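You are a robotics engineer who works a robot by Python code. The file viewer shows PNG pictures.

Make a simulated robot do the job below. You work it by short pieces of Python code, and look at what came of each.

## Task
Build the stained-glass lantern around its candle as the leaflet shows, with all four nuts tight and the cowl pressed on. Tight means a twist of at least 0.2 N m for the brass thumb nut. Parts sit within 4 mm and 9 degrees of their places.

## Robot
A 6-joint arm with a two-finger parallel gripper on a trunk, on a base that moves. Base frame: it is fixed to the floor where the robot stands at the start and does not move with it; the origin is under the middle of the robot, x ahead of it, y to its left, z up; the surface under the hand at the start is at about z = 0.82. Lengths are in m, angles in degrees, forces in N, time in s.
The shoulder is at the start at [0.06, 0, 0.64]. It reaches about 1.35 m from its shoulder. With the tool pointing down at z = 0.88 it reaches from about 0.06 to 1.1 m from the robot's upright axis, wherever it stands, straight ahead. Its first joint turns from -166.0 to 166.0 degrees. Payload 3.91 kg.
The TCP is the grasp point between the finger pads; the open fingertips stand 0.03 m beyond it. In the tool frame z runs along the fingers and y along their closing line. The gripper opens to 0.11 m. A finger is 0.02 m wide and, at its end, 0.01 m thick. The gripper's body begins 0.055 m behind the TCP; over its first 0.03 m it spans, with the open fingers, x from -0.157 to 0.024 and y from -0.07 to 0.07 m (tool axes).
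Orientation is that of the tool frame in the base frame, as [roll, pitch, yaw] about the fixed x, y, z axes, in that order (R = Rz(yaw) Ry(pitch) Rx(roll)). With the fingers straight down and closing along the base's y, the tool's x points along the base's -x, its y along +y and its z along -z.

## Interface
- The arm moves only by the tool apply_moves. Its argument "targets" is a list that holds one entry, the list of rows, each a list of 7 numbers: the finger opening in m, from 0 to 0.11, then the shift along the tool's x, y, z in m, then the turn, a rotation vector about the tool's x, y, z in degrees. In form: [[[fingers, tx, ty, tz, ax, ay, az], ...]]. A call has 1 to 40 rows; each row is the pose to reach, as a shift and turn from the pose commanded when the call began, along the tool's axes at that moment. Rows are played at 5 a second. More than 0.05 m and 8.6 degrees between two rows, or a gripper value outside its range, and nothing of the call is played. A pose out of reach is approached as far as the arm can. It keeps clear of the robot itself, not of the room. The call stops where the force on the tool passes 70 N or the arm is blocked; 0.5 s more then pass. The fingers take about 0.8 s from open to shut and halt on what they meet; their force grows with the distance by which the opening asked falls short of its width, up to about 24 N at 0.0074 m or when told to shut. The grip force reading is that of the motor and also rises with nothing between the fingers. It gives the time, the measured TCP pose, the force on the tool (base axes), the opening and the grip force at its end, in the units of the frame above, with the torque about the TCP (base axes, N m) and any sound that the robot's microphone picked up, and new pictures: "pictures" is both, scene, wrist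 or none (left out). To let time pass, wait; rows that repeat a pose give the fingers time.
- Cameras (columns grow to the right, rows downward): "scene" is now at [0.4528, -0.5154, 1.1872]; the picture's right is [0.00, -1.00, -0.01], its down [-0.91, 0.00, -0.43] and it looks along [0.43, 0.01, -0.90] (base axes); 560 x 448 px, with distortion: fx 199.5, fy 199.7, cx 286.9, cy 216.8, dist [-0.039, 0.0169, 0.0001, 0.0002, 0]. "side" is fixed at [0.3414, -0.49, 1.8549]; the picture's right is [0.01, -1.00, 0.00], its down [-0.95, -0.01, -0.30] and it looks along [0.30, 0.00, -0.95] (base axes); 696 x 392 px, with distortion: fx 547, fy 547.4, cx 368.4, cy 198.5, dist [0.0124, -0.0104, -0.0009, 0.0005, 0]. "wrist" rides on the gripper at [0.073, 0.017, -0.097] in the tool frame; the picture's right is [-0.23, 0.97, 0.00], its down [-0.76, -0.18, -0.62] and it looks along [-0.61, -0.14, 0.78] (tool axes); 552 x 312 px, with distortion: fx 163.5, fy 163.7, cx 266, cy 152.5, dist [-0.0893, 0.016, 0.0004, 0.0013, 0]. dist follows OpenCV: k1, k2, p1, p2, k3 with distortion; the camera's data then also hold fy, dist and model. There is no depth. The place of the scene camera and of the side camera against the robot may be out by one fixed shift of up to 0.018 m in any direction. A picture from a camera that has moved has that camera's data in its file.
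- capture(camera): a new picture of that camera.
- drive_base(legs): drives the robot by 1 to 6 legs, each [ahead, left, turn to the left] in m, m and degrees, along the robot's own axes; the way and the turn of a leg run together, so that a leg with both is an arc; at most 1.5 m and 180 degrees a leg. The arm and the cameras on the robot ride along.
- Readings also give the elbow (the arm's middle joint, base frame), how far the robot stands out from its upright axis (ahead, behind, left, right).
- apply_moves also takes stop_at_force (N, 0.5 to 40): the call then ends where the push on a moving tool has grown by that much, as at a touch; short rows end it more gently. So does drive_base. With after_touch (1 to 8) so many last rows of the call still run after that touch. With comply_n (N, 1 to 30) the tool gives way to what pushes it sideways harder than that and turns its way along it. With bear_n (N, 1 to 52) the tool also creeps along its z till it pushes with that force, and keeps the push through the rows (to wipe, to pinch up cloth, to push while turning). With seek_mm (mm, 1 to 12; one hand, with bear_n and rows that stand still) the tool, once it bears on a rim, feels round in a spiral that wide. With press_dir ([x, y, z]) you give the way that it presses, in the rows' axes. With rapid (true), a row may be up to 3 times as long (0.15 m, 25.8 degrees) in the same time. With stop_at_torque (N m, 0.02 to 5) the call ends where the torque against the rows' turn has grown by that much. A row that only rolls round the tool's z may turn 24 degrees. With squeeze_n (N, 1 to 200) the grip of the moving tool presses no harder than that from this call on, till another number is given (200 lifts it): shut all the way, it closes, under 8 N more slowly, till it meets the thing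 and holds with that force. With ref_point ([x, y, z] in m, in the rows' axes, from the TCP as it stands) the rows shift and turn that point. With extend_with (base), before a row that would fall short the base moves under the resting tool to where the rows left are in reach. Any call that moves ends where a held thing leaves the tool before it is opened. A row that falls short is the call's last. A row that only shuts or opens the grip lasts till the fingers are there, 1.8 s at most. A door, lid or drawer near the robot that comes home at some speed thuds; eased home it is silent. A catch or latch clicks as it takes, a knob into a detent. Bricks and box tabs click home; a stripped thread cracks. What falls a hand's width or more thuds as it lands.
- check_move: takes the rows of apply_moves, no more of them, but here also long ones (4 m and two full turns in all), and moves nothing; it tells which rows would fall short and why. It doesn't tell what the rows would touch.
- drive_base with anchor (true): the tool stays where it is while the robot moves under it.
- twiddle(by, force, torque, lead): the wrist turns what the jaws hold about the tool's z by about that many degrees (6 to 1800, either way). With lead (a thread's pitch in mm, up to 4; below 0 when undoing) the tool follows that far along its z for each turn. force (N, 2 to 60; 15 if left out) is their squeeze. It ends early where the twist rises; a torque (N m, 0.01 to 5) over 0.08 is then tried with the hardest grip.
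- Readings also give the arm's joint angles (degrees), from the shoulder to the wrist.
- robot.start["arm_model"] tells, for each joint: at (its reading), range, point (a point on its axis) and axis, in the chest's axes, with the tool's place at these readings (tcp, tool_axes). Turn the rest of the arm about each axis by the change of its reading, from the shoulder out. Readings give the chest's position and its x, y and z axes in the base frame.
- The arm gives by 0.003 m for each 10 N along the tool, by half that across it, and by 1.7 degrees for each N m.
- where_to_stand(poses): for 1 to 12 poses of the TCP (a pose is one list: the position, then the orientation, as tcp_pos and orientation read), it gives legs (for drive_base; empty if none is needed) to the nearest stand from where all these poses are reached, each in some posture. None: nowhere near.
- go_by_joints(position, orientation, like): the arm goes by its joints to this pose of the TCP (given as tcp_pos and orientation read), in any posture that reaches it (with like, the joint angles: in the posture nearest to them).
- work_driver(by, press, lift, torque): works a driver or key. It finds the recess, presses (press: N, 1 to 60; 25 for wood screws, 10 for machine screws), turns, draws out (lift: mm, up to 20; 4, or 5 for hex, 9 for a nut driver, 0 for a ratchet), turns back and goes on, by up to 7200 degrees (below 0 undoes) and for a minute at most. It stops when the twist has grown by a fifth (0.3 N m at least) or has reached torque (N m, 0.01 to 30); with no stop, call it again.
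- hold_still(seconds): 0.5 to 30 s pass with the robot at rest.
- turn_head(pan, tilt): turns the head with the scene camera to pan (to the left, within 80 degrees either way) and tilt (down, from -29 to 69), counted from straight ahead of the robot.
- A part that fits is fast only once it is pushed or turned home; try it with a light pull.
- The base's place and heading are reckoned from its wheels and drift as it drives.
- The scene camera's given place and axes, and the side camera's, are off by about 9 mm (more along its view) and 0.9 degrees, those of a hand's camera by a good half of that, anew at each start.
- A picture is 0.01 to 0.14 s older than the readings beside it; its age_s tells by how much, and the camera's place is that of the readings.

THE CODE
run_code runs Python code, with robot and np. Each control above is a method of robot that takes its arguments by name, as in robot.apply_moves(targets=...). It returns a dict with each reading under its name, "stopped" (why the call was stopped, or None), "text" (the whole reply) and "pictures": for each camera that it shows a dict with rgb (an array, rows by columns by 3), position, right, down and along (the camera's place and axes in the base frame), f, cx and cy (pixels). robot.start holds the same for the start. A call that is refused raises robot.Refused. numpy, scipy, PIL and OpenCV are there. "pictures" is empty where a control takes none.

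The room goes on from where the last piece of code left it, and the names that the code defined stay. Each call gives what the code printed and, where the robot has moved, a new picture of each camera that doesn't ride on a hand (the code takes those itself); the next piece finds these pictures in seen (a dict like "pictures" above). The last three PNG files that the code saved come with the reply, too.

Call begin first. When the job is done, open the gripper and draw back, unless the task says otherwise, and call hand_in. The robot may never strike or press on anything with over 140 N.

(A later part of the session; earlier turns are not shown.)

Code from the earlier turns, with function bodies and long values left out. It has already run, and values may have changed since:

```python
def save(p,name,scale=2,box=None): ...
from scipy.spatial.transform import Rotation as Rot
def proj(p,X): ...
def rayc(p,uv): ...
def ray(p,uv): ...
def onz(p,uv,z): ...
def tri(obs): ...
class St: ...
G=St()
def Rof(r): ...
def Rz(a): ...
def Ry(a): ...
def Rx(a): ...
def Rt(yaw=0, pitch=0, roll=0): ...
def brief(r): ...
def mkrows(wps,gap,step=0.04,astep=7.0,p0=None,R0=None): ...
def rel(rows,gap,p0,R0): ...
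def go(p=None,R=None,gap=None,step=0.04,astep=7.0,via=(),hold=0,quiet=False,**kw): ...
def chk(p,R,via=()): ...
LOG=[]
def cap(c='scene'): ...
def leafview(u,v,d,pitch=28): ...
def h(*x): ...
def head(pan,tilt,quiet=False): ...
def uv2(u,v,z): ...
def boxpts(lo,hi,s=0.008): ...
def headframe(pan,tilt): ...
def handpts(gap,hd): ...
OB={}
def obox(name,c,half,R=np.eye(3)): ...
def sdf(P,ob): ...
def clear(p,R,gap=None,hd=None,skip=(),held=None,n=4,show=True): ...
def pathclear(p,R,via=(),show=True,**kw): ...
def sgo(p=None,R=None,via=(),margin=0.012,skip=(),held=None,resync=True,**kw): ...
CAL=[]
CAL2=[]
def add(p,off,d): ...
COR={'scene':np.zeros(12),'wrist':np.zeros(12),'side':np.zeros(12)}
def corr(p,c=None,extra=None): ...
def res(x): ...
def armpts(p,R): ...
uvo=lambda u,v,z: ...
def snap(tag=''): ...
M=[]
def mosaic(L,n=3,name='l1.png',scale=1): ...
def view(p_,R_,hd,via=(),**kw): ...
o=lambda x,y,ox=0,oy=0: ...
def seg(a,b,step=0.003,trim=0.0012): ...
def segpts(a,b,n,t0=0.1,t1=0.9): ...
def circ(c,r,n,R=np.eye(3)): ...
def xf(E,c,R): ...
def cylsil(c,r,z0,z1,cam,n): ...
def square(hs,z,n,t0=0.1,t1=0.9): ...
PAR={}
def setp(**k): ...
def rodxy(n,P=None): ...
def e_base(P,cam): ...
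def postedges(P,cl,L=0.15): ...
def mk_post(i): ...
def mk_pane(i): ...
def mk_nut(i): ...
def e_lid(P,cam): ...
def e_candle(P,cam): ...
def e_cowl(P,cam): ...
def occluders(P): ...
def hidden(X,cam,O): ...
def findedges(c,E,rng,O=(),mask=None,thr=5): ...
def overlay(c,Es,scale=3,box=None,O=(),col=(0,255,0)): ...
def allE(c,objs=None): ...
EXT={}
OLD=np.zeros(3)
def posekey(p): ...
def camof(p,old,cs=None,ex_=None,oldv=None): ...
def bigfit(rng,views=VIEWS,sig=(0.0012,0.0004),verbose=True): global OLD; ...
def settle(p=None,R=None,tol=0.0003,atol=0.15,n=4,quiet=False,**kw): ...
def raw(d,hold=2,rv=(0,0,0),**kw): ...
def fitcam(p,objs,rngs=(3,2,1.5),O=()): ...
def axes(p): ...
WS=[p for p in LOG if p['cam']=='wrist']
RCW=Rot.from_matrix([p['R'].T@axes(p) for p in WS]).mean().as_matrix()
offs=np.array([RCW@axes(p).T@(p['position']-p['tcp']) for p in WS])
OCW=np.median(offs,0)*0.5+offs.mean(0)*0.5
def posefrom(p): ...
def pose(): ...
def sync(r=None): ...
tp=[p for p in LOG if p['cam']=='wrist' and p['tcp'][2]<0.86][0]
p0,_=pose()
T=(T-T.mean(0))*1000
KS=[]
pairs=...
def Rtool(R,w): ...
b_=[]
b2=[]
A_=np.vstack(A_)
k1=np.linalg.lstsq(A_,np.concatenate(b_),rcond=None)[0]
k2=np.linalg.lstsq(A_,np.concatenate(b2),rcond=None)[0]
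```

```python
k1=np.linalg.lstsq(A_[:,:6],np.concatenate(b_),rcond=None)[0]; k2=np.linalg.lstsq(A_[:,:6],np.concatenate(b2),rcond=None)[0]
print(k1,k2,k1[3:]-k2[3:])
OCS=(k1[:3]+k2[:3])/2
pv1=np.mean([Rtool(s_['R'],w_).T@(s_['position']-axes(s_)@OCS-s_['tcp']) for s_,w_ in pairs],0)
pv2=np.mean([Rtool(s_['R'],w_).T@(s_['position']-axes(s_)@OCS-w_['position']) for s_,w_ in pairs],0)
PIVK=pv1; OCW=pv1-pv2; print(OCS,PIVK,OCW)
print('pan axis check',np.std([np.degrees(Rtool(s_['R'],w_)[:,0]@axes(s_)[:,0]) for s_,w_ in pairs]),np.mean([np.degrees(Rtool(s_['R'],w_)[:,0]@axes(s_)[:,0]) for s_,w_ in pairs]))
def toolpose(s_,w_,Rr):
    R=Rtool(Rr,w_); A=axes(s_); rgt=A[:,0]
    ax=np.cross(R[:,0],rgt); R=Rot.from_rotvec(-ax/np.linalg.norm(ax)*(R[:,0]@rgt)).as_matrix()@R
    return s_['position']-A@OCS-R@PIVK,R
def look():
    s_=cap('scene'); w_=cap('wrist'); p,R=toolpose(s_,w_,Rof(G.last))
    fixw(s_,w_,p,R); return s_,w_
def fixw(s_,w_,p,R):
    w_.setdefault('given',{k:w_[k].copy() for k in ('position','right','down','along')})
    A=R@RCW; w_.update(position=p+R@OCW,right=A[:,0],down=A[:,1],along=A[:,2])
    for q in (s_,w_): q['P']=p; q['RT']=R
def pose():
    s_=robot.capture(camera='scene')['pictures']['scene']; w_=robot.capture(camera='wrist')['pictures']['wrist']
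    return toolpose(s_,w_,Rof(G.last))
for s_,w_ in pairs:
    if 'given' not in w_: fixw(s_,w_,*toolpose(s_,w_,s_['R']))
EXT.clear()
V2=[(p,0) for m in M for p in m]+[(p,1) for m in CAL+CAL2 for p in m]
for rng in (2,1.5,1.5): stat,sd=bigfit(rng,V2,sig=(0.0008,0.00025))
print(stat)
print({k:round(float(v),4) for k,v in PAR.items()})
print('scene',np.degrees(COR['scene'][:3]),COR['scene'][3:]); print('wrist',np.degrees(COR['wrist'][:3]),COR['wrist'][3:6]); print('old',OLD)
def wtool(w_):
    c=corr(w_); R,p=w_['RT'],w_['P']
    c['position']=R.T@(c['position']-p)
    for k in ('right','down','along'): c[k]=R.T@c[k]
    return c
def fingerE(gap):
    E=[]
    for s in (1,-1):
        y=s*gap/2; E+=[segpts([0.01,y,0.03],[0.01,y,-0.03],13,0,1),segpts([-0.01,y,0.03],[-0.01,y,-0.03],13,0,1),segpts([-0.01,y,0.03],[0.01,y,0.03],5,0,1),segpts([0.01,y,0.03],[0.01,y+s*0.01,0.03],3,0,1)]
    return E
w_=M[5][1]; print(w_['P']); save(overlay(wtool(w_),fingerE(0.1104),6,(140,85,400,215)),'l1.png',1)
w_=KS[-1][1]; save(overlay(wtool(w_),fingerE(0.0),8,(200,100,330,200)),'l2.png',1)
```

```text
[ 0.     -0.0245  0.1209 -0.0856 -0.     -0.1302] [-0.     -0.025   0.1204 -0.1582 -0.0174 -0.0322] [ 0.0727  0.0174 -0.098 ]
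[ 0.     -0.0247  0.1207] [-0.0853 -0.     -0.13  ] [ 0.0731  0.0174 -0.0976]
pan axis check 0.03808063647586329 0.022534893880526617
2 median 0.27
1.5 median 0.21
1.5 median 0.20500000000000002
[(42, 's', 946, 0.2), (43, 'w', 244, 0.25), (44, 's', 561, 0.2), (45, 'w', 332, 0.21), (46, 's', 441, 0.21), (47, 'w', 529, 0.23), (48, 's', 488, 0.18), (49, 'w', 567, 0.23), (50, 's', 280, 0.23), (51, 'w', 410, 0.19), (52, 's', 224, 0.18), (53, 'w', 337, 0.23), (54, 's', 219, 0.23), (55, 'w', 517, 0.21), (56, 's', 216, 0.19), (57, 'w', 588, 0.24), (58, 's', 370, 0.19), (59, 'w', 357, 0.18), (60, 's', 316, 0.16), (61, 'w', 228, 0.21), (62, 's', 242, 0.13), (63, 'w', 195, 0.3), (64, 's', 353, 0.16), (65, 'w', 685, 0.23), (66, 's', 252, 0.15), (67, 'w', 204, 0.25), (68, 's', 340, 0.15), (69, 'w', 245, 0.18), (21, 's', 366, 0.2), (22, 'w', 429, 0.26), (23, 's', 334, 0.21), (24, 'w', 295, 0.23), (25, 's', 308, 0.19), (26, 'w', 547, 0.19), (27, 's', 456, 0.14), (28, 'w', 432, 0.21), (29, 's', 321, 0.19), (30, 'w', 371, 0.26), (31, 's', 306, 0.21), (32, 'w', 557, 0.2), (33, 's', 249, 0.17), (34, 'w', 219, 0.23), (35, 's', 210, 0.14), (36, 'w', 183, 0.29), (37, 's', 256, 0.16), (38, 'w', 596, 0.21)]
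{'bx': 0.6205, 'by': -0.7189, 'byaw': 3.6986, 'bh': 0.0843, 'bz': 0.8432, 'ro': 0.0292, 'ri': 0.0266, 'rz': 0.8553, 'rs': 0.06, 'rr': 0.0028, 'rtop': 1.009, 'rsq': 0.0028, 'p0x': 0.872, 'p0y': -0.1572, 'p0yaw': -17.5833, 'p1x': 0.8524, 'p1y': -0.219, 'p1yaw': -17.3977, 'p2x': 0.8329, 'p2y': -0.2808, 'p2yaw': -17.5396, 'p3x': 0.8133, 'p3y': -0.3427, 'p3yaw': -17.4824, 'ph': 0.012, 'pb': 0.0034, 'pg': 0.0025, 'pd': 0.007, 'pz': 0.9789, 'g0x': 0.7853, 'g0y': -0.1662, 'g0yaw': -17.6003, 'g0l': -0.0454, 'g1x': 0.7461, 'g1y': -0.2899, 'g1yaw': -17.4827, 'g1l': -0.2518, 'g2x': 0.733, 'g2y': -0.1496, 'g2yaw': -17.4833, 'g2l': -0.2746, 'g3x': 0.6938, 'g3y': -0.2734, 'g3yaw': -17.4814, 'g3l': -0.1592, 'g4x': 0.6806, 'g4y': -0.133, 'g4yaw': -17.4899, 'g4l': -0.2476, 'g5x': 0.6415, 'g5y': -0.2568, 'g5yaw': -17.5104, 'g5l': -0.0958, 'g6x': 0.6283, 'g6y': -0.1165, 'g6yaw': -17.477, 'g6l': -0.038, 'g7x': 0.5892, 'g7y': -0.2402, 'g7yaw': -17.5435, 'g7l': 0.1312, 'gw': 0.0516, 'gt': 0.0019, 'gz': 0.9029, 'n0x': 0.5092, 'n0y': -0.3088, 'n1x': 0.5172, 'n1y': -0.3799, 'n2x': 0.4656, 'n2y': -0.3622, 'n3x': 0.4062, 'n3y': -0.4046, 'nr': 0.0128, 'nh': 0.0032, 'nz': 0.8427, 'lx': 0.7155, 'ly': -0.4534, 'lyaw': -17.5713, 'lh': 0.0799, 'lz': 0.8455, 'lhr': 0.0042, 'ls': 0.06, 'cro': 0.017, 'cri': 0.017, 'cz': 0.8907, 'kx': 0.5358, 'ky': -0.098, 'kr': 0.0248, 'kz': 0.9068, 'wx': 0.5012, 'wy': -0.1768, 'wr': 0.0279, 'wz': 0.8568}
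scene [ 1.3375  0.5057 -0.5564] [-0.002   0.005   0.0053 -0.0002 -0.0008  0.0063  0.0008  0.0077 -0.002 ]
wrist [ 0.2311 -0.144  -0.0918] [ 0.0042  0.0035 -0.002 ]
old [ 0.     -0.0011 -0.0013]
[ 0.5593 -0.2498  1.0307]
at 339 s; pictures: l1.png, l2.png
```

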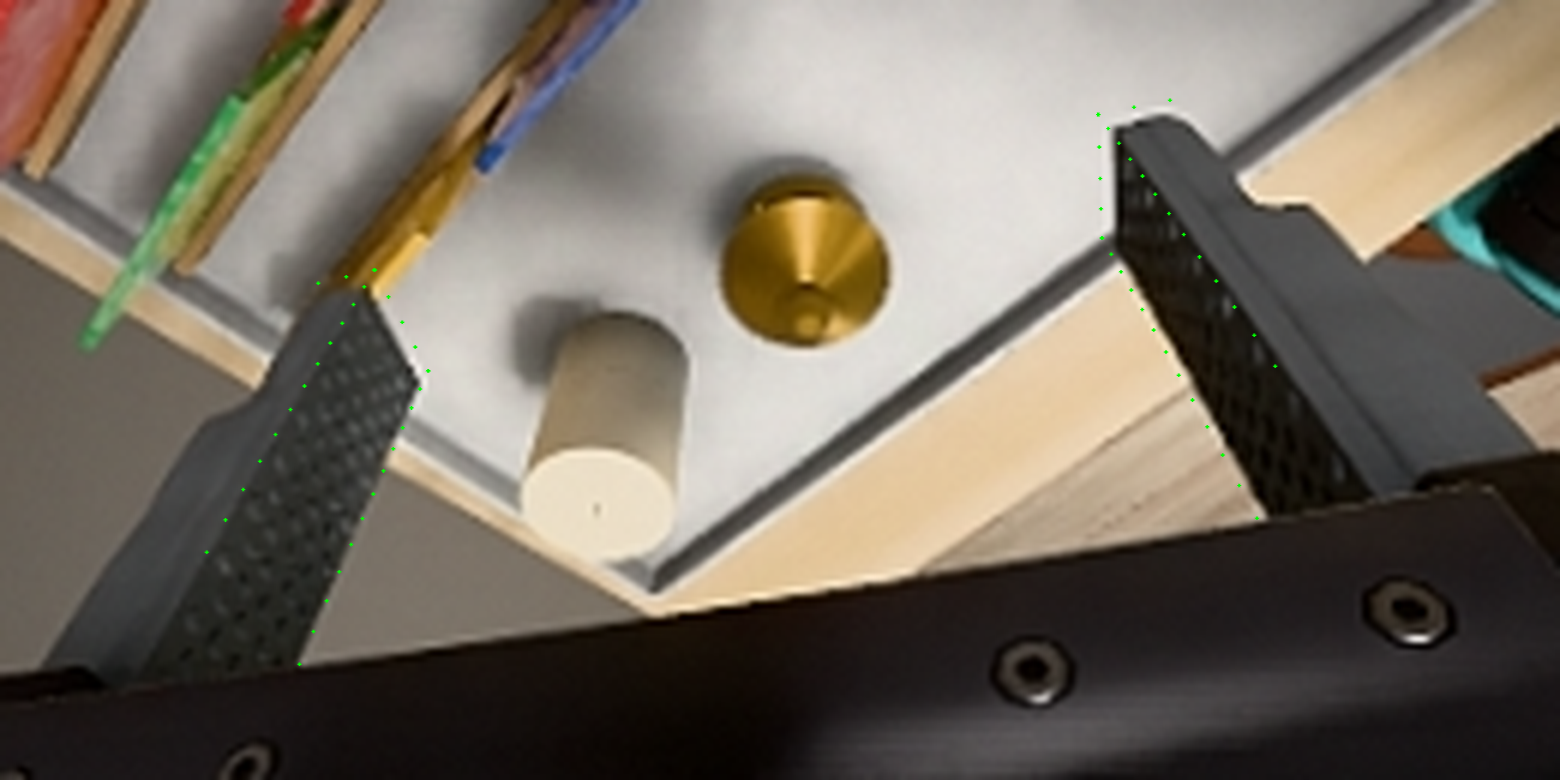

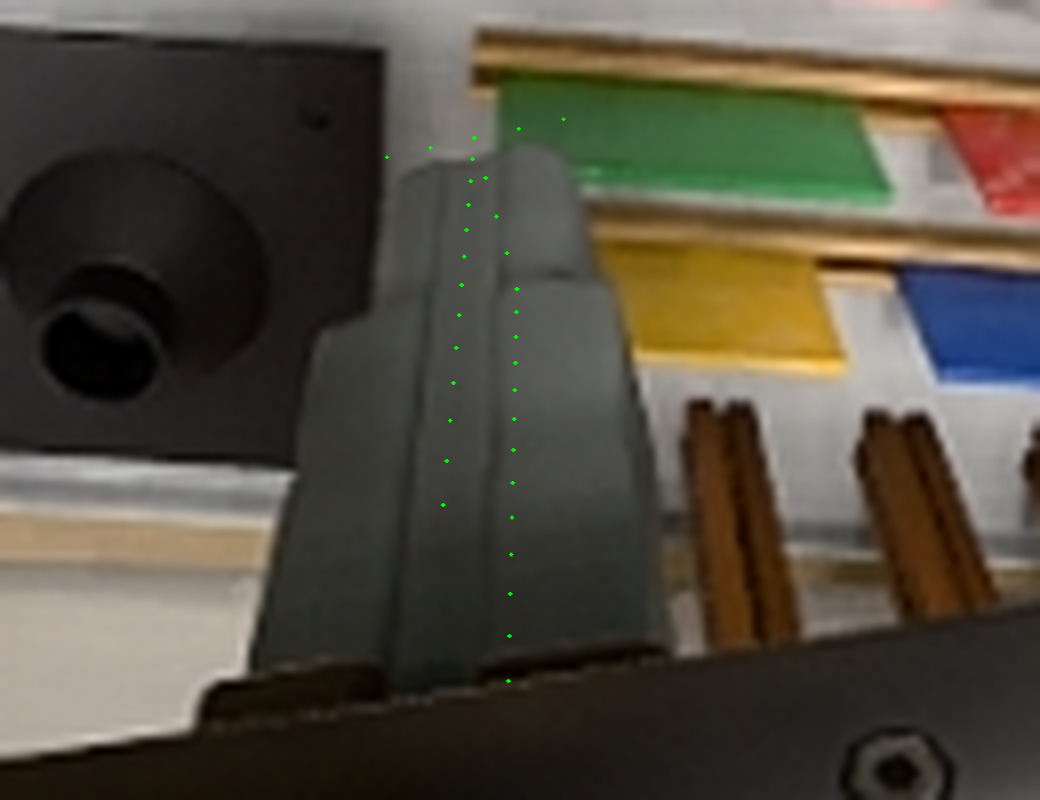

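```python
def fitobj(fE,x0,cams,rngs=(3,2,1.5,1.2),prior=None,O=(),masks=None,thr=5,quiet=False):
    # fE(x,campos)->edge points; cams: corrected cameras
    x=np.array(x0,float); x0=x.copy(); prior=np.full(len(x),1e3) if prior is None else np.asarray(prior,float)
    for rng in rngs:
        D=[]
        for j,c in enumerate(cams):
            idx,u,n,w=findedges(c,fE(x,c['position']),rng,O,None if masks is None else masks[j],thr)
            if len(idx): D.append((c,idx,u,n,np.sqrt(w)))
        def f(x_): return np.concatenate([w*((proj(c,fE(x_,c['position'])[idx,:3])-u)*n).sum(1) for c,idx,u,n,w in D])
        for it in range(3):
            r_=f(x); h_=np.minimum(prior*1e-3,1e-4); J=np.stack([(f(x+np.eye(len(x))[k]*h_[k])-r_)/h_[k] for k in range(len(x))],1)
            w=1/(1+(r_/(0.3*rng))**2)/0.5**2; A=J.T@(J*w[:,None])+np.diag(1/prior**2)
            x=x-np.linalg.solve(A,J.T@(w*r_)+(x-x0)/prior**2)
    sd=np.sqrt(np.diag(np.linalg.inv(A)))
    if not quiet: print('n',[len(d[1]) for d in D],'med',np.median(np.abs(f(x))).round(2),'x',x,'sd',sd)
    return x,sd
def fbot(x,cam):
    E=[]
    for i in range(4):
        e=np.vstack([segpts([-0.012,0.003,0],[-0.012,0.012,0],3,0.25,0.75),segpts([-0.012,-0.003,0],[-0.012,-0.012,0],3,0.25,0.75)])
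        E.append(xf(e,np.array([PAR['p%dx'%i],PAR['p%dy'%i],x[0]]),Rz(-17.5)))
    return np.vstack(E)
for j in (1,2,3): fitobj(fbot,[0.829],[camof(M[j][0],0)])
fitobj(fbot,[0.829],[camof(CAL[0][0],1)])
# wrist camera translation from the fingers
def ffing(x,cam):
    E=[]; fw=x[3]
    for s in (1,-1):
        y=s*0.0552; E+=[segpts([-fw,y,0.028],[-fw,y,-0.02],13,0,1),segpts([-0.007,y,0.03],[0.007,y,0.03],6,0,1),segpts([fw,y+s*0.001,0.03],[fw,y+s*0.006,0.03],3,0,1)]
    E=np.vstack(E); E[:,:3]-=x[:3]; return E
xx,_=fitobj(ffing,[0,0,0.003,0.01],[wtool(m[1]) for m in M],prior=[0.002,0.002,0.005,0.0005])
for w_ in (M[5][1],): save(overlay(wtool(w_),[ffing(xx,None)],6,(140,85,400,215)),'l1.png',1)
```

```text
n [24] med 0.16 x [0.8299] sd [0.0003]
n [24] med 0.22 x [0.8304] sd [0.0005]
n [24] med 0.2 x [0.8301] sd [0.0004]
n [24] med 0.21 x [0.8293] sd [0.0002]
n [44, 43, 37, 37, 42, 44, 42, 42, 44, 44, 44, 43, 44, 44] med 0.1 x [-0.0007 -0.0006  0.0052  0.0097] sd [0.     0.     0.0001 0.    ]
at 339 s; pictures: l1.png
```

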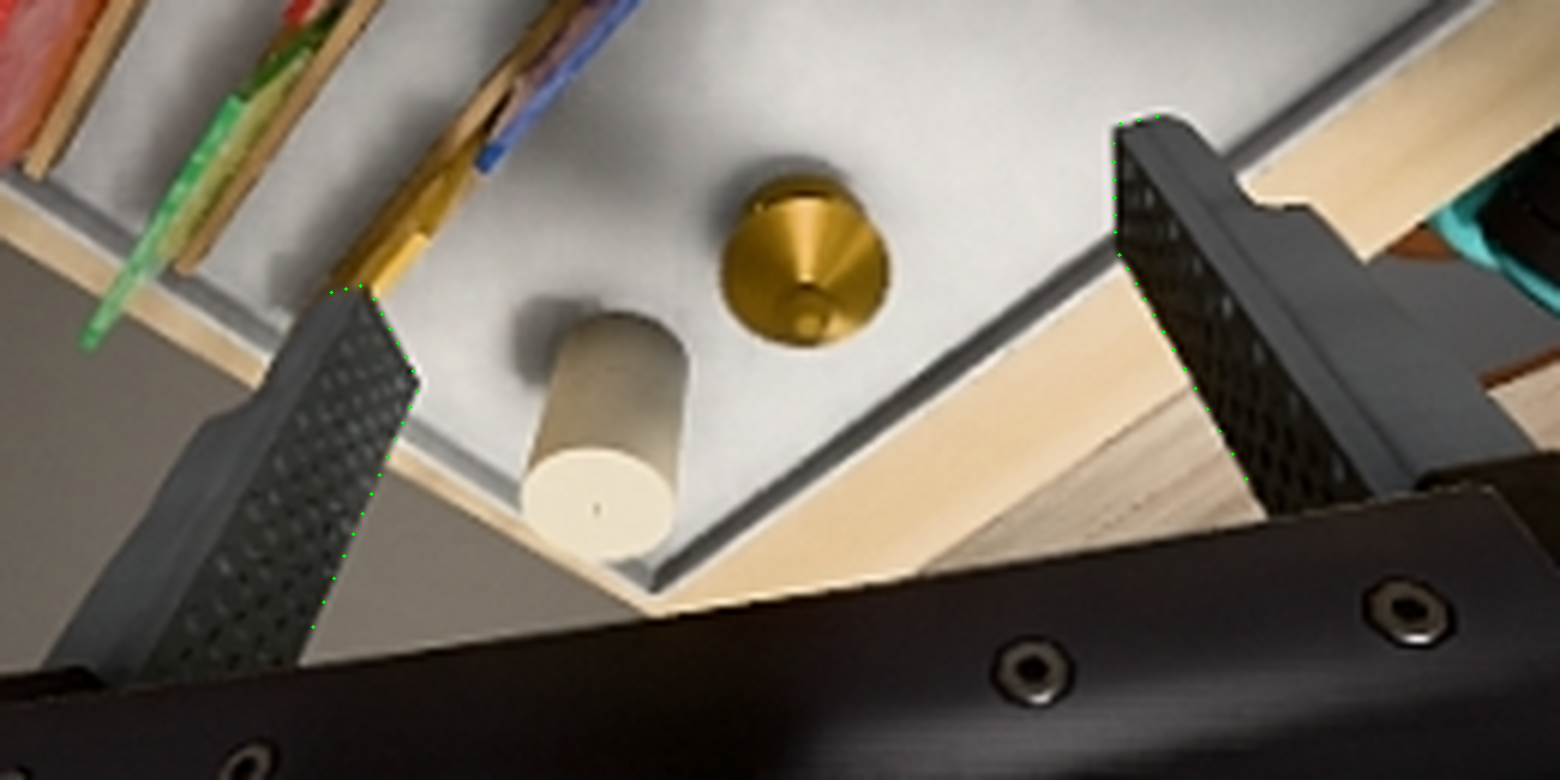

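```python
def view(p_,R_,hd,via=(),**kw):
    if np.abs(np.array(G.last['head pan, tilt'])-hd).max()>1.5:
        o=clear(np.array(G.last['tcp_pos']),Rof(G.last),hd=hd,show=False); assert o[0][0]>0.01,o[:3]
        head(*hd,quiet=True)
    sgo(p_,R_,via=via,quiet=True,**kw); G.last=robot.hold_still(seconds=0.7); M.append(look()); return M[-1]
n1=len(M); G.gap=0.11
view((0.62,-0.28,1.02),Rt(-17,35),(0,10))
view((0.58,-0.33,1.03),Rt(-17,-25),(0,-29))
view((0.62,-0.30,1.00),Rt(-17,10,35),(0,0))
view((0.62,-0.28,1.00),Rt(-17,10,-35),(0,0))
view((0.60,-0.33,0.99),Rt(72,35),(0,10))
view((0.62,-0.45,1.03),Rt(-87,40),(0,10),via=[((0.62,-0.35,1.03),Rt(0,20))])
view((0.65,-0.56,1.07),Rt(-87,30),(0,10))
mosaic([m[0] for m in M[n1:]]); mosaic([m[1] for m in M[n1:]],name='l2.png')
V2=[(p,0) for m in M for p in m]+[(p,1) for m in CAL+CAL2 for p in m]
for rng in (4,3,2,1.5,1.5): stat,sd=bigfit(rng,V2,sig=(0.0008,0.00025))
print(stat[2*n1:2*len(M)])
print({k:round(float(v),4) for k,v in PAR.items()})
print('scene',np.degrees(COR['scene'][:3]),COR['scene'][3:]); print('wrist',np.degrees(COR['wrist'][:3]),COR['wrist'][3:6]); print('old',OLD)
xx,_=fitobj(ffing,[0,0,0.002,0.01],[wtool(m[1]) for m in M],prior=[0.002,0.002,0.005,0.0005])
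```

```text
4 median 0.26
3 median 0.25
2 median 0.235
1.5 median 0.225
1.5 median 0.22
[(206, 's', 327, 0.66), (207, 'w', 618, 0.29), (208, 's', 91, 0.6), (209, 'w', 386, 0.29), (210, 's', 348, 0.51), (211, 'w', 355, 0.21), (212, 's', 359, 0.41), (213, 'w', 431, 0.3), (214, 's', 329, 0.47), (215, 'w', 404, 0.26), (216, 's', 262, 0.44), (217, 'w', 242, 0.29), (218, 's', 229, 0.24), (219, 'w', 197, 0.29)]
{'bx': 0.6205, 'by': -0.7191, 'byaw': 3.7022, 'bh': 0.0844, 'bz': 0.8403, 'ro': 0.0291, 'ri': 0.0266, 'rz': 0.8528, 'rs': 0.06, 'rr': 0.0027, 'rtop': 1.009, 'rsq': 0.0028, 'p0x': 0.8719, 'p0y': -0.1571, 'p0yaw': -17.5353, 'p1x': 0.8523, 'p1y': -0.219, 'p1yaw': -17.3886, 'p2x': 0.8328, 'p2y': -0.2809, 'p2yaw': -17.4856, 'p3x': 0.8132, 'p3y': -0.3427, 'p3yaw': -17.4581, 'ph': 0.012, 'pb': 0.0034, 'pg': 0.0025, 'pd': 0.007, 'pz': 0.9761, 'g0x': 0.7852, 'g0y': -0.1663, 'g0yaw': -17.585, 'g0l': -0.1172, 'g1x': 0.746, 'g1y': -0.29, 'g1yaw': -17.4657, 'g1l': -0.2698, 'g2x': 0.7329, 'g2y': -0.1496, 'g2yaw': -17.5044, 'g2l': -0.2531, 'g3x': 0.6937, 'g3y': -0.2734, 'g3yaw': -17.472, 'g3l': -0.2733, 'g4x': 0.6805, 'g4y': -0.1331, 'g4yaw': -17.4928, 'g4l': -0.2403, 'g5x': 0.6414, 'g5y': -0.2569, 'g5yaw': -17.5156, 'g5l': -0.1913, 'g6x': 0.6283, 'g6y': -0.1166, 'g6yaw': -17.4527, 'g6l': -0.0532, 'g7x': 0.5892, 'g7y': -0.2402, 'g7yaw': -17.5533, 'g7l': 0.0989, 'gw': 0.0516, 'gt': 0.0019, 'gz': 0.9004, 'n0x': 0.5092, 'n0y': -0.309, 'n1x': 0.5172, 'n1y': -0.38, 'n2x': 0.4656, 'n2y': -0.3623, 'n3x': 0.4062, 'n3y': -0.4048, 'nr': 0.0127, 'nh': 0.0032, 'nz': 0.8401, 'lx': 0.7155, 'ly': -0.4534, 'lyaw': -17.56, 'lh': 0.0799, 'lz': 0.8428, 'lhr': 0.0042, 'ls': 0.06, 'cro': 0.017, 'cri': 0.017, 'cz': 0.8881, 'kx': 0.5357, 'ky': -0.0981, 'kr': 0.0248, 'kz': 0.9042, 'wx': 0.5011, 'wy': -0.177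, 'wr': 0.0279, 'wz': 0.8541}
scene [ 1.3378  0.5053 -0.558 ] [-0.0018  0.0051  0.0051 -0.0002 -0.0006  0.0019  0.0008  0.0077 -0.0092]
wrist [ 0.2353 -0.1363 -0.0907] [0.0041 0.0018 0.0002]
old [ 0.     -0.0011 -0.0011]
n [44, 44, 38, 38, 42, 44, 41, 42, 44, 44, 44, 43, 44, 44, 44, 44, 42, 43, 44, 43, 43] med 0.13 x [-0.0006 -0.0005  0.0021  0.0097] sd [0.     0.     0.0001 0.    ]
at 370 s; pictures: scene, side, l1.png, l2.png
```

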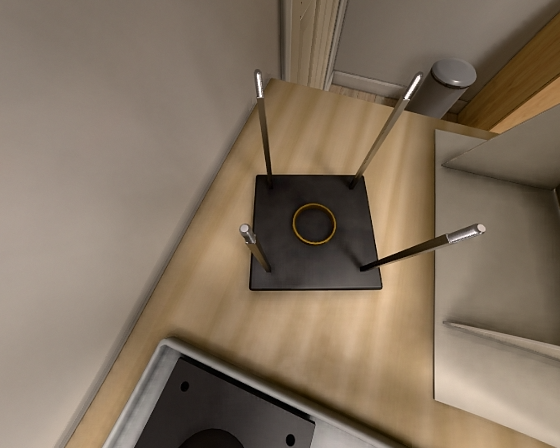

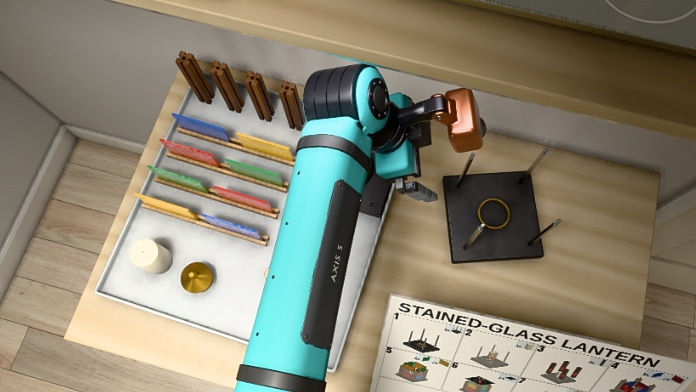

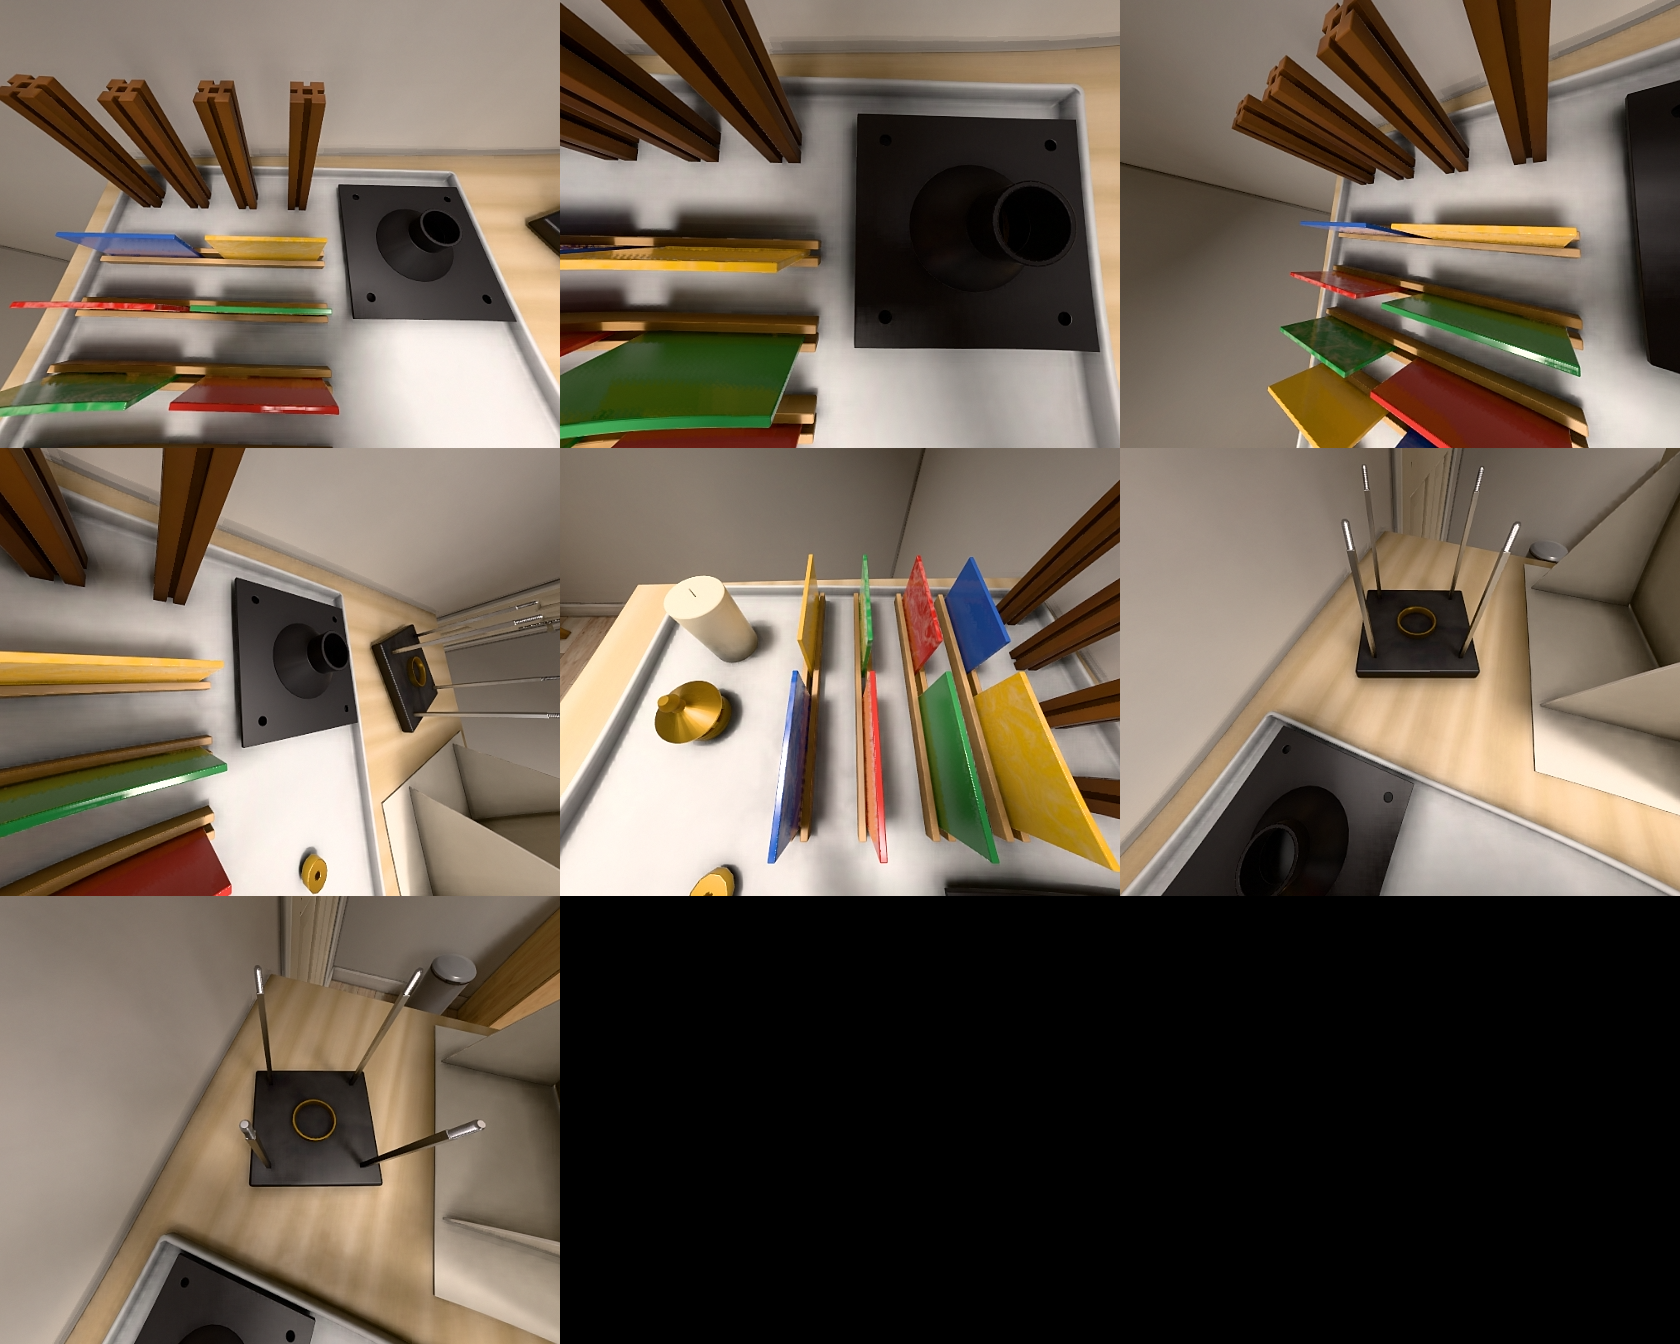

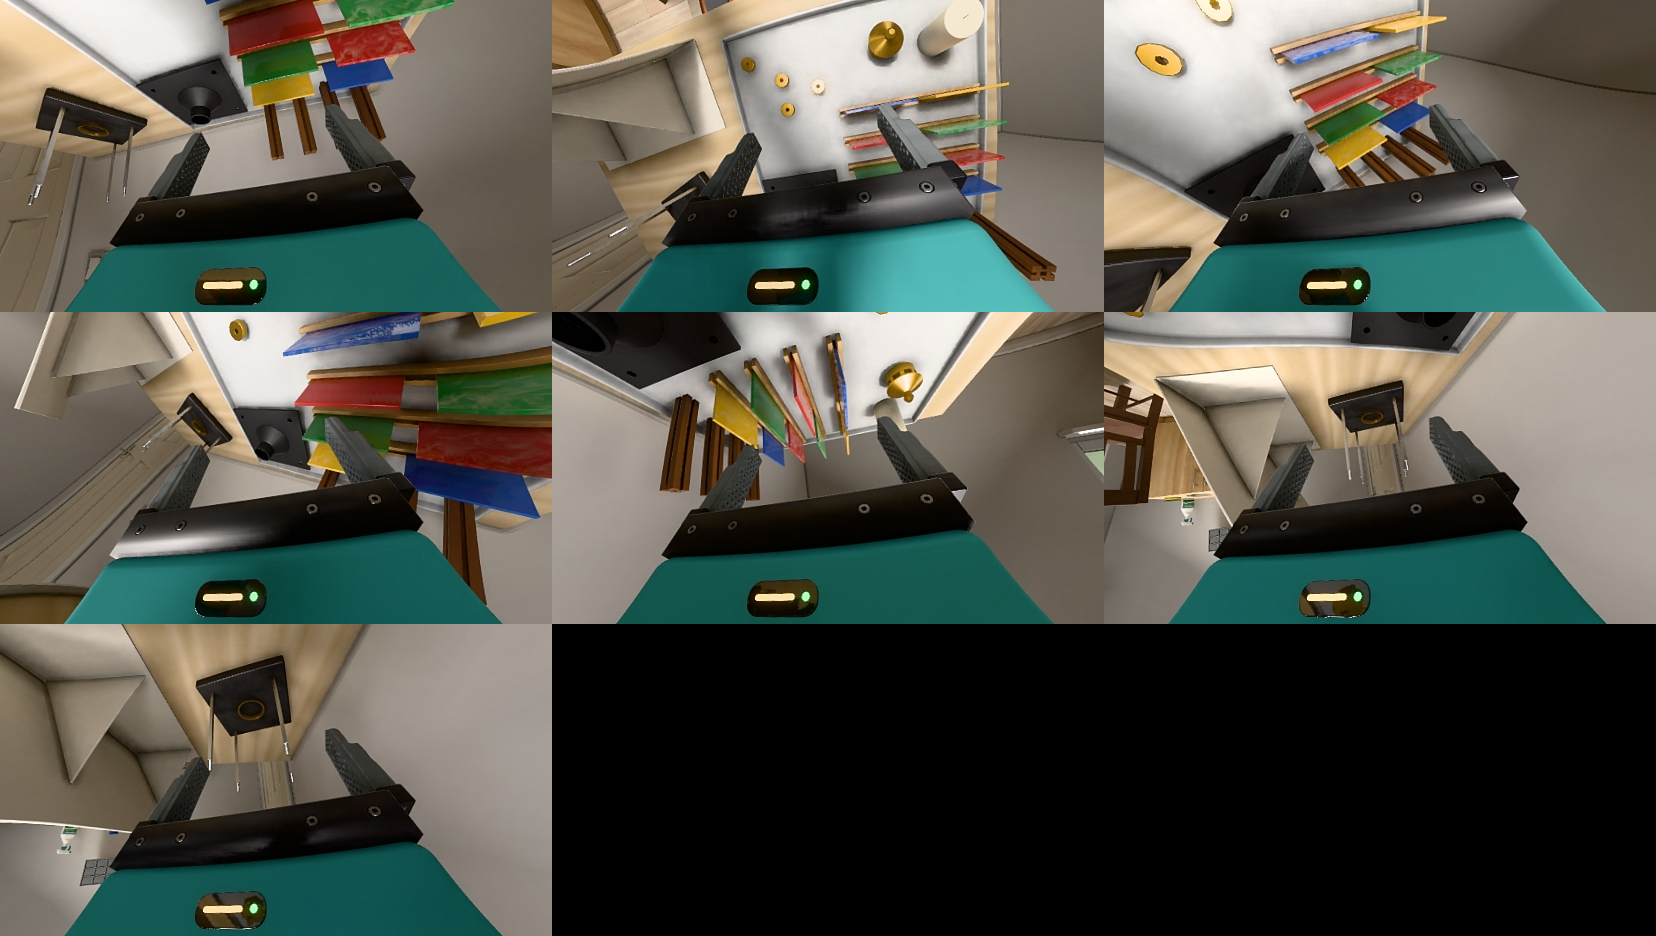

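```python
V3=[(p,0) for m in M[1:] for p in m]
cs=COR['scene']; cs[11]-=0.004; cs[8]-=0.004
for k in list(EXT): EXT[k]*=0
for rng in (4,3,3,2,2,1.5,1.5):
    stat,sd=bigfit(rng,V3,sig=(0.0008,0.00025)); print(COR['scene'][3:],COR['wrist'][3:6],round(PAR['pz'],4),[s[3] for s in stat[2*n1-2::2]])
print(stat)
print({k:round(float(v),4) for k,v in PAR.items()})
print('scene',np.degrees(COR['scene'][:3]),COR['scene'][3:]); print('wrist',np.degrees(COR['wrist'][:3]),COR['wrist'][3:6])
xx,_=fitobj(ffing,[0,0,0.001,0.01],[wtool(m[1]) for m in M],prior=[0.002,0.002,0.005,0.0005])
for m in M[1:]: e=EXT[posekey(m[0])]; print(m[0]['tcp'],np.degrees(e[:3]).round(2),(e[3:]*1000).round(2))
```

```text
4 median 0.3
[-0.0009  0.0051  0.0054 -0.0002  0.0002 -0.0007  0.0007  0.0078 -0.0114] [0.0043 0.0017 0.0002] 0.9762 [1.27, 1.03, 1.0, 0.84, 0.89, 0.74, 0.78]
3 median 0.26
[-0.0017  0.0049  0.0056  0.     -0.0006 -0.0002  0.0007  0.0078 -0.0108] [0.0043 0.0018 0.0002] 0.9761 [0.31, 0.43, 0.65, 0.41, 0.34, 0.5, 0.36]
3 median 0.25
[-0.0017  0.0048  0.0056  0.0001 -0.0006 -0.      0.0006  0.0078 -0.0106] [0.0043 0.0018 0.0003] 0.9761 [0.2, 0.32, 0.41, 0.28, 0.23, 0.42, 0.29]
2 median 0.23
[-0.0015  0.0048  0.0056  0.0001 -0.0004 -0.      0.0006  0.0078 -0.0107] [0.0042 0.0018 0.0003] 0.9761 [0.2, 0.27, 0.23, 0.24, 0.23, 0.38, 0.25]
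2 median 0.22
[-0.0017  0.0048  0.0056  0.0001 -0.0006  0.      0.0006  0.0078 -0.0107] [0.0042 0.0018 0.0003] 0.976 [0.2, 0.27, 0.19, 0.24, 0.22, 0.36, 0.21]
1.5 median 0.215
[-0.0016  0.0049  0.0056  0.     -0.0005  0.      0.0006  0.0078 -0.0107] [0.0042 0.0019 0.0003] 0.976 [0.2, 0.26, 0.19, 0.24, 0.22, 0.31, 0.19]
1.5 median 0.215
[-0.0016  0.0049  0.0056  0.     -0.0005  0.      0.0006  0.0078 -0.0107] [0.0042 0.0019 0.0003] 0.976 [0.2, 0.26, 0.19, 0.23, 0.22, 0.28, 0.18]
[(44, 's', 561, 0.2), (45, 'w', 333, 0.18), (46, 's', 441, 0.2), (47, 'w', 537, 0.23), (48, 's', 489, 0.19), (49, 'w', 566, 0.23), (50, 's', 281, 0.23), (51, 'w', 410, 0.18), (52, 's', 223, 0.17), (53, 'w', 336, 0.2), (54, 's', 219, 0.22), (55, 'w', 515, 0.23), (56, 's', 217, 0.18), (57, 'w', 584, 0.24), (58, 's', 372, 0.2), (59, 'w', 357, 0.19), (60, 's', 315, 0.17), (61, 'w', 229, 0.21), (62, 's', 241, 0.16), (63, 'w', 193, 0.3), (64, 's', 350, 0.17), (65, 'w', 683, 0.22), (66, 's', 247, 0.14), (67, 'w', 204, 0.26), (68, 's', 335, 0.13), (69, 'w', 249, 0.19), (206, 's', 540, 0.2), (207, 'w', 620, 0.28), (208, 's', 192, 0.26), (209, 'w', 385, 0.3), (210, 's', 394, 0.19), (211, 'w', 354, 0.22), (212, 's', 395, 0.23), (213, 'w', 432, 0.3), (214, 's', 331, 0.22), (215, 'w', 409, 0.25), (216, 's', 272, 0.28), (217, 'w', 240, 0.23), (218, 's', 232, 0.18), (219, 'w', 198, 0.3)]
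{'bx': 0.6204, 'by': -0.7189, 'byaw': 3.6745, 'bh': 0.0845, 'bz': 0.8401, 'ro': 0.0291, 'ri': 0.0266, 'rz': 0.8526, 'rs': 0.06, 'rr': 0.0025, 'rtop': 1.009, 'rsq': 0.0028, 'p0x': 0.8721, 'p0y': -0.1571, 'p0yaw': -17.5492, 'p1x': 0.8524, 'p1y': -0.219, 'p1yaw': -17.5306, 'p2x': 0.8329, 'p2y': -0.2809, 'p2yaw': -17.5253, 'p3x': 0.8133, 'p3y': -0.3428, 'p3yaw': -17.6435, 'ph': 0.012, 'pb': 0.0034, 'pg': 0.0025, 'pd': 0.007, 'pz': 0.976, 'g0x': 0.7853, 'g0y': -0.1662, 'g0yaw': -17.6158, 'g0l': -0.1493, 'g1x': 0.746, 'g1y': -0.29, 'g1yaw': -17.4916, 'g1l': -0.21, 'g2x': 0.733, 'g2y': -0.1495, 'g2yaw': -17.5321, 'g2l': -0.2033, 'g3x': 0.6938, 'g3y': -0.2735, 'g3yaw': -17.489, 'g3l': -0.0606, 'g4x': 0.6806, 'g4y': -0.133, 'g4yaw': -17.5349, 'g4l': -0.2195, 'g5x': 0.6414, 'g5y': -0.2569, 'g5yaw': -17.5382, 'g5l': -0.0979, 'g6x': 0.6284, 'g6y': -0.1166, 'g6yaw': -17.4853, 'g6l': 0.1358, 'g7x': 0.5892, 'g7y': -0.2402, 'g7yaw': -17.5472, 'g7l': 0.2379, 'gw': 0.0516, 'gt': 0.0019, 'gz': 0.9002, 'n0x': 0.5092, 'n0y': -0.309, 'n1x': 0.5172, 'n1y': -0.3799, 'n2x': 0.4656, 'n2y': -0.3623, 'n3x': 0.4061, 'n3y': -0.4047, 'nr': 0.0127, 'nh': 0.0031, 'nz': 0.84, 'lx': 0.7154, 'ly': -0.4533, 'lyaw': -17.5569, 'lh': 0.0799, 'lz': 0.8428, 'lhr': 0.0042, 'ls': 0.06, 'cro': 0.0171, 'cri': 0.0171, 'cz': 0.888, 'kx': 0.5358, 'ky': -0.098, 'kr': 0.0248, 'kz': 0.904, 'wx': 0.5011, 'wy': -0.1769, 'wr': 0.028, 'wz': 0.8534}
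scene [ 1.3346  0.5042 -0.5396] [-0.0016  0.0049  0.0056  0.     -0.0005  0.      0.0006  0.0078 -0.0107]
wrist [ 0.2823 -0.149  -0.09  ] [0.0042 0.0019 0.0003]
n [44, 44, 38, 38, 42, 44, 42, 42, 44, 44, 44, 43, 44, 44, 44, 44, 42, 43, 44, 43, 43] med 0.13 x [-0.0005 -0.0005  0.002   0.0097] sd [0.     0.     0.0001 0.    ]
[ 0.5002 -0.2187  1.0398] [ 0.02 -0.01 -0.  ] [ 0.13  0.05 -0.01]
[ 0.6009 -0.2     1.041 ] [ 0.03 -0.01  0.02] [ 0.03 -0.19 -0.08]
[ 0.6298 -0.2413  1.0598] [ 0.01 -0.02  0.01] [-0.    0.01 -0.05]
[ 0.5601 -0.2211  1.0295] [-0.06 -0.04 -0.  ] [ 0.06  0.02 -0.1 ]
[ 0.559  -0.2493  1.031 ] [ 0.   -0.02 -0.  ] [ 0.2  -0.13 -0.  ]
[ 0.6602 -0.2806  1.051 ] [-0.    0.02  0.02] [-0.02  0.11  0.03]
[ 0.6891 -0.1591  1.0478] [-0.02  0.08  0.02] [ 0.11 -0.    0.04]
[ 0.6995 -0.401   1.0516] [-0.    0.01  0.02] [-0.09  0.06 -0.15]
[ 0.6316 -0.5197  1.074 ] [-0.01 -0.03 -0.  ] [-0.08 -0.16  0.04]
[ 0.618  -0.6212  1.0918] [-0.02  0.01  0.01] [-0.07  0.02  0.02]
[ 0.5519 -0.7202  1.0994] [-0.02  0.   -0.  ] [-0.02  0.04  0.2 ]
[ 0.6195 -0.8175  1.0906] [-0.    0.    0.01] [-0.1  -0.07  0.21]
[ 0.6215 -0.6805  1.0739] [-0.    0.01  0.01] [-0.01 -0.02  0.15]
[ 0.6191 -0.2791  1.0205] [ 0.01 -0.    0.03] [ 0.12 -0.08  0.09]
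[ 0.5808 -0.3302  1.0298] [-0.01  0.03  0.01] [ 0.04  0.09 -0.09]
[ 0.6206 -0.2995  1.0001] [-0.01 -0.03  0.  ] [-0.12  0.12  0.03]
[ 0.618  -0.2797  0.9996] [ 0.02 -0.   -0.01] [ 0.03  0.   -0.13]
[ 0.6011 -0.3313  0.9889] [ 0.03 -0.01 -0.01] [ 0.04  0.01 -0.15]
[ 0.6203 -0.4474  1.0294] [-0.01 -0.01 -0.  ] [-0.12  0.02  0.02]
[ 0.6499 -0.5622  1.0707] [-0.03 -0.   -0.01] [-0.14  0.09 -0.07]
at 370 s; pictures: none, as the robot has not moved
```

```python
FL=0.827; BY=PAR['byaw']; TY=-17.54; BC=np.array([PAR['bx'],PAR['by']])
for i in range(4): obox('post%d'%i,[PAR['p%dx'%i],PAR['p%dy'%i],0.901],[0.012,0.012,0.075],Rz(TY))
for i in range(8): obox('pane%d'%i,[PAR['g%dx'%i],PAR['g%dy'%i],0.8635],[0.002,0.052,0.037],Rz(TY))
for n_ in 'ABCD': obox('rod'+n_,[*rodxy(n_),0.915],[0.003,0.003,0.097],Rz(BY))
obox('base',[*BC,0.83],[0.085,0.085,0.010],Rz(BY))
obox('candle',[PAR['kx'],PAR['ky'],0.868],[0.025,0.025,0.043],Rz(TY)); obox('cowl',[PAR['wx'],PAR['wy'],0.855],[0.028,0.028,0.028],Rz(TY))
obox('lid',[PAR['lx'],PAR['ly'],0.833],[0.08,0.08,0.01],Rz(TY)); obox('chim',[PAR['lx'],PAR['ly'],0.862],[0.02,0.02,0.027],Rz(TY))
def settle(p=None,R=None,tol=0.0003,atol=0.12,n=5,quiet=False,gain=1.0,**kw):
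    p=G.p.copy() if p is None else np.asarray(p,float); R=G.R.copy() if R is None else R
    for i in range(n+1):
        G.last=robot.hold_still(seconds=0.5); sync(); e=p-G.p; ea=np.degrees(Rot.from_matrix(G.R.T@R).magnitude())
        if (np.abs(e[:2]).max()<tol and abs(e[2])<2*tol and ea<atol) or i==n: break
        g_=gain if i<2 else 0.6*gain
        r=go(G.p+g_*e,G.R@Rot.from_rotvec(g_*Rot.from_matrix(G.R.T@R).as_rotvec()).as_matrix(),hold=2,quiet=True,**kw)
        if r['stopped']: sync(); break
    if not quiet: print('settled',i,((G.p-p)*1000).round(2),'ang',np.degrees(Rot.from_matrix(G.R@R.T).as_rotvec()).round(2))
    return G.last
head(0,0,quiet=True)
K=np.array([PAR['kx'],PAR['ky']])
sgo((*K,0.98),Rt(72.5),gap=0.075,via=[((0.6,-0.42,1.08),Rt(-30)),((0.56,-0.2,1.05),Rt(60))],quiet=True)
clear((*K,0.914),Rt(72.5),skip=[('fingers','candle')])
sgo((*K,0.914),Rt(72.5),skip=[('fingers','candle')],step=0.02,quiet=True)
settle((*K,0.914),Rt(72.5),tol=0.0004)
s_,w_=look(); save(w_,'l1.png',2.5)
```

```text
[(0.0388, 'fingers', 'pane6'), (0.0476, 'fingers', 'cowl'), (0.058, 'body', 'candle'), (0.0594, 'head', 'candle')]
settled 5 [-0.56  0.17  0.71] ang [-0.23  0.4   0.24]
at 387 s; pictures: scene, side, l1.png
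```

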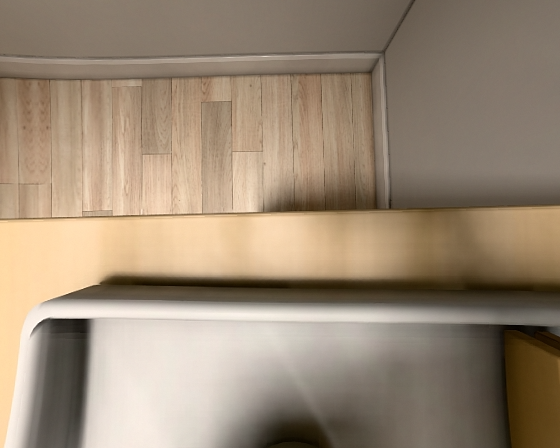

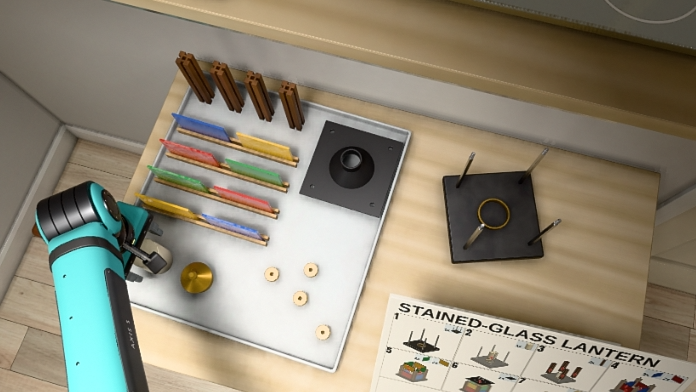

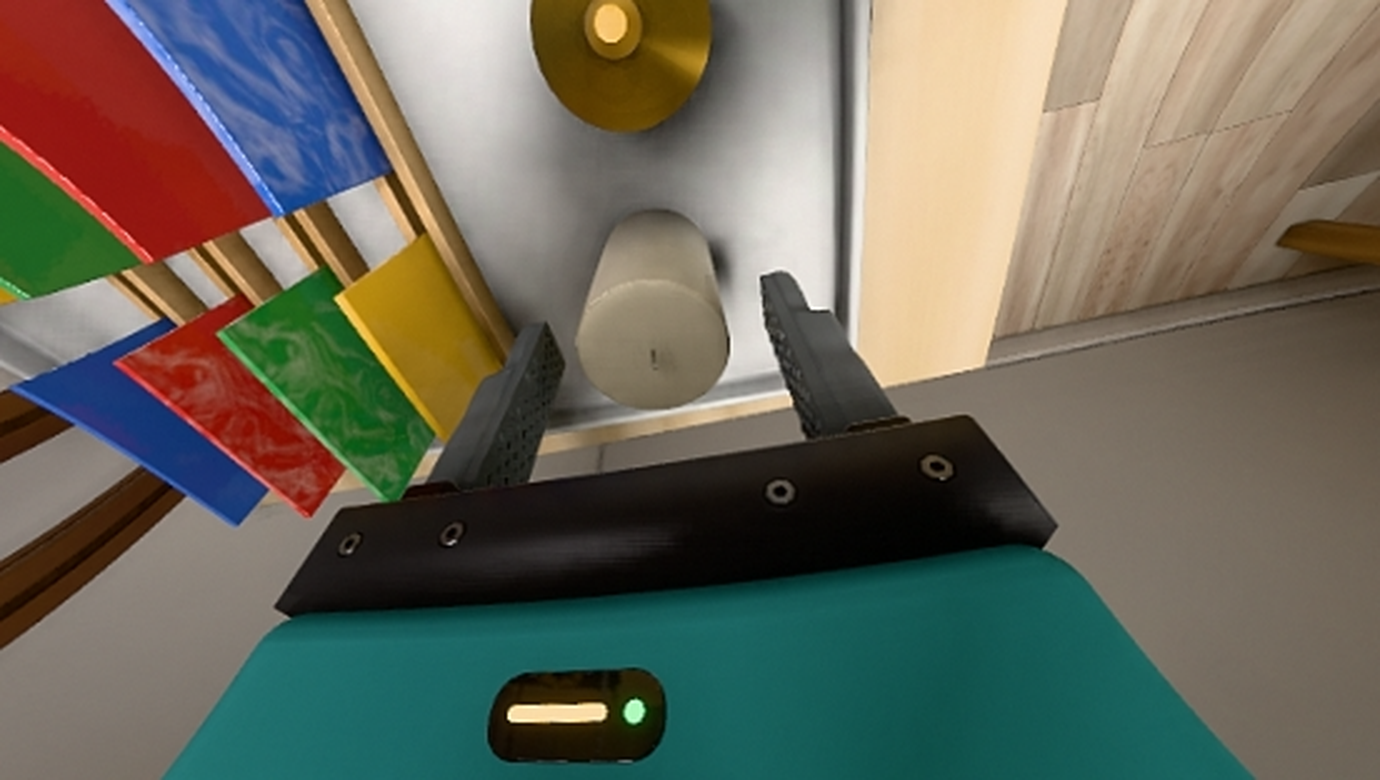

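```python
def grip(gap,squeeze=None,n=5):
    G.gap=gap; kw={} if squeeze is None else dict(squeeze_n=squeeze)
    r=robot.apply_moves(targets=[[[gap,0,0,0,0,0,0]]*n],**kw); G.last=r; brief(r); return r
grip(0.0,15,8)
sync(); pg,Rg=G.p.copy(),G.R.copy()
go(G.p+[0,0,0.012],step=0.004,hold=2)
OB.pop('candle')
go(G.p+[0,0,0.13],step=0.025,hold=3)
head(0,12,quiet=True); G.last=robot.hold_still(seconds=0.5)
s_,w_=look()
def ctool(q):
    c=corr(q); R,p=q['RT'],q['P']; c['position']=R.T@(c['position']-p)
    for k in ('right','down','along'): c[k]=R.T@c[k]
    return c
def f_candle(x,cam):
    # tool frame; x: top centre (3), tilt about x,y (rad)
    R=Rot.from_rotvec([x[3],x[4],0]).as_matrix(); l=R.T@(cam-x[:3])
    E=np.vstack([circ([0,0,0],0.0248,24),circ([0,0,0.077],0.0248,24),cylsil([0,0],0.0248,0.0,0.077,l,12)])
    keep=np.ones(len(E),bool)
    for j in (0,1):
        e=E[24*j:24*j+24]; facing=((l[:2]-e[:,:2])*e[:,:2]).sum(1)>0
        vis=facing|((l[2]<0) if j==0 else (l[2]>0.077)); E[24*j:24*j+24][~vis,2]-=10
    return xf(E,x[:3],R)
def fingerocc(gap): return [(np.array([0,s*(gap/2+0.007),-0.012]),np.array([0.0105,0.0075,0.043]),np.eye(3)) for s in (1,-1)]+[(np.array([0,0,-0.085]),np.array([0.026,0.072,0.032]),np.eye(3))]
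x0=np.r_[Rg.T@(np.array([*K,0.904])-pg),0,0]; print(x0)
xc,_=fitobj(f_candle,x0,[ctool(w_),ctool(s_)],prior=[0.003]*3+[0.02]*2,O=fingerocc(0.05))
save(overlay(ctool(w_),[f_candle(xc,ctool(w_)['position'])],5,(180,60,350,200),O=fingerocc(0.05)),'l1.png',1)
save(overlay(ctool(s_),[f_candle(xc,ctool(s_)['position'])],2,O=fingerocc(0.05)),'l2.png',1)
```

```text
t 389.4 tcp [ 0.5351 -0.0978  0.9154] ori [179.8, -0.3, -107.3] F [0.8, 1.0, 1.2] M [0.01, -0.03, 0.02] gap 0.0494 gf 13.9 stop None
   > mean force: [0.13, 0.0, 0.73]
   > joints allow a turn about the tool's z of: [220.0, -120.0]
t 390.7 tcp [ 0.5344 -0.0985  0.9261] ori [179.7, -0.3, -107.3] F [-0.1, -0.4, -1.1] M [-0.02, 0.02, -0.01] gap 0.0494 gf 14.0 stop None
   > mean force: [-0.19, -0.06, -0.84]
   > joints allow a turn about the tool's z of: [220.0, -120.0]
t 392.6 tcp [ 0.5344 -0.099   1.0565] ori [179.7, -0.3, -107.3] F [-0.5, 0.5, -1.4] M [-0.02, 0.0, 0.02] gap 0.0494 gf 14.3 stop None
   > mean force: [-0.36, -0.25, -0.61]
   > joints allow a turn about the tool's z of: [220.0, -120.0]
[ 0.0004 -0.0006  0.0109  0.      0.    ]
n [49, 20] med 0.16 x [-0.0001  0.0003  0.0104  0.0094 -0.0091] sd [0.0002 0.0002 0.0002 0.0032 0.004 ]
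at 394 s; pictures: scene, side, l1.png, l2.png
```

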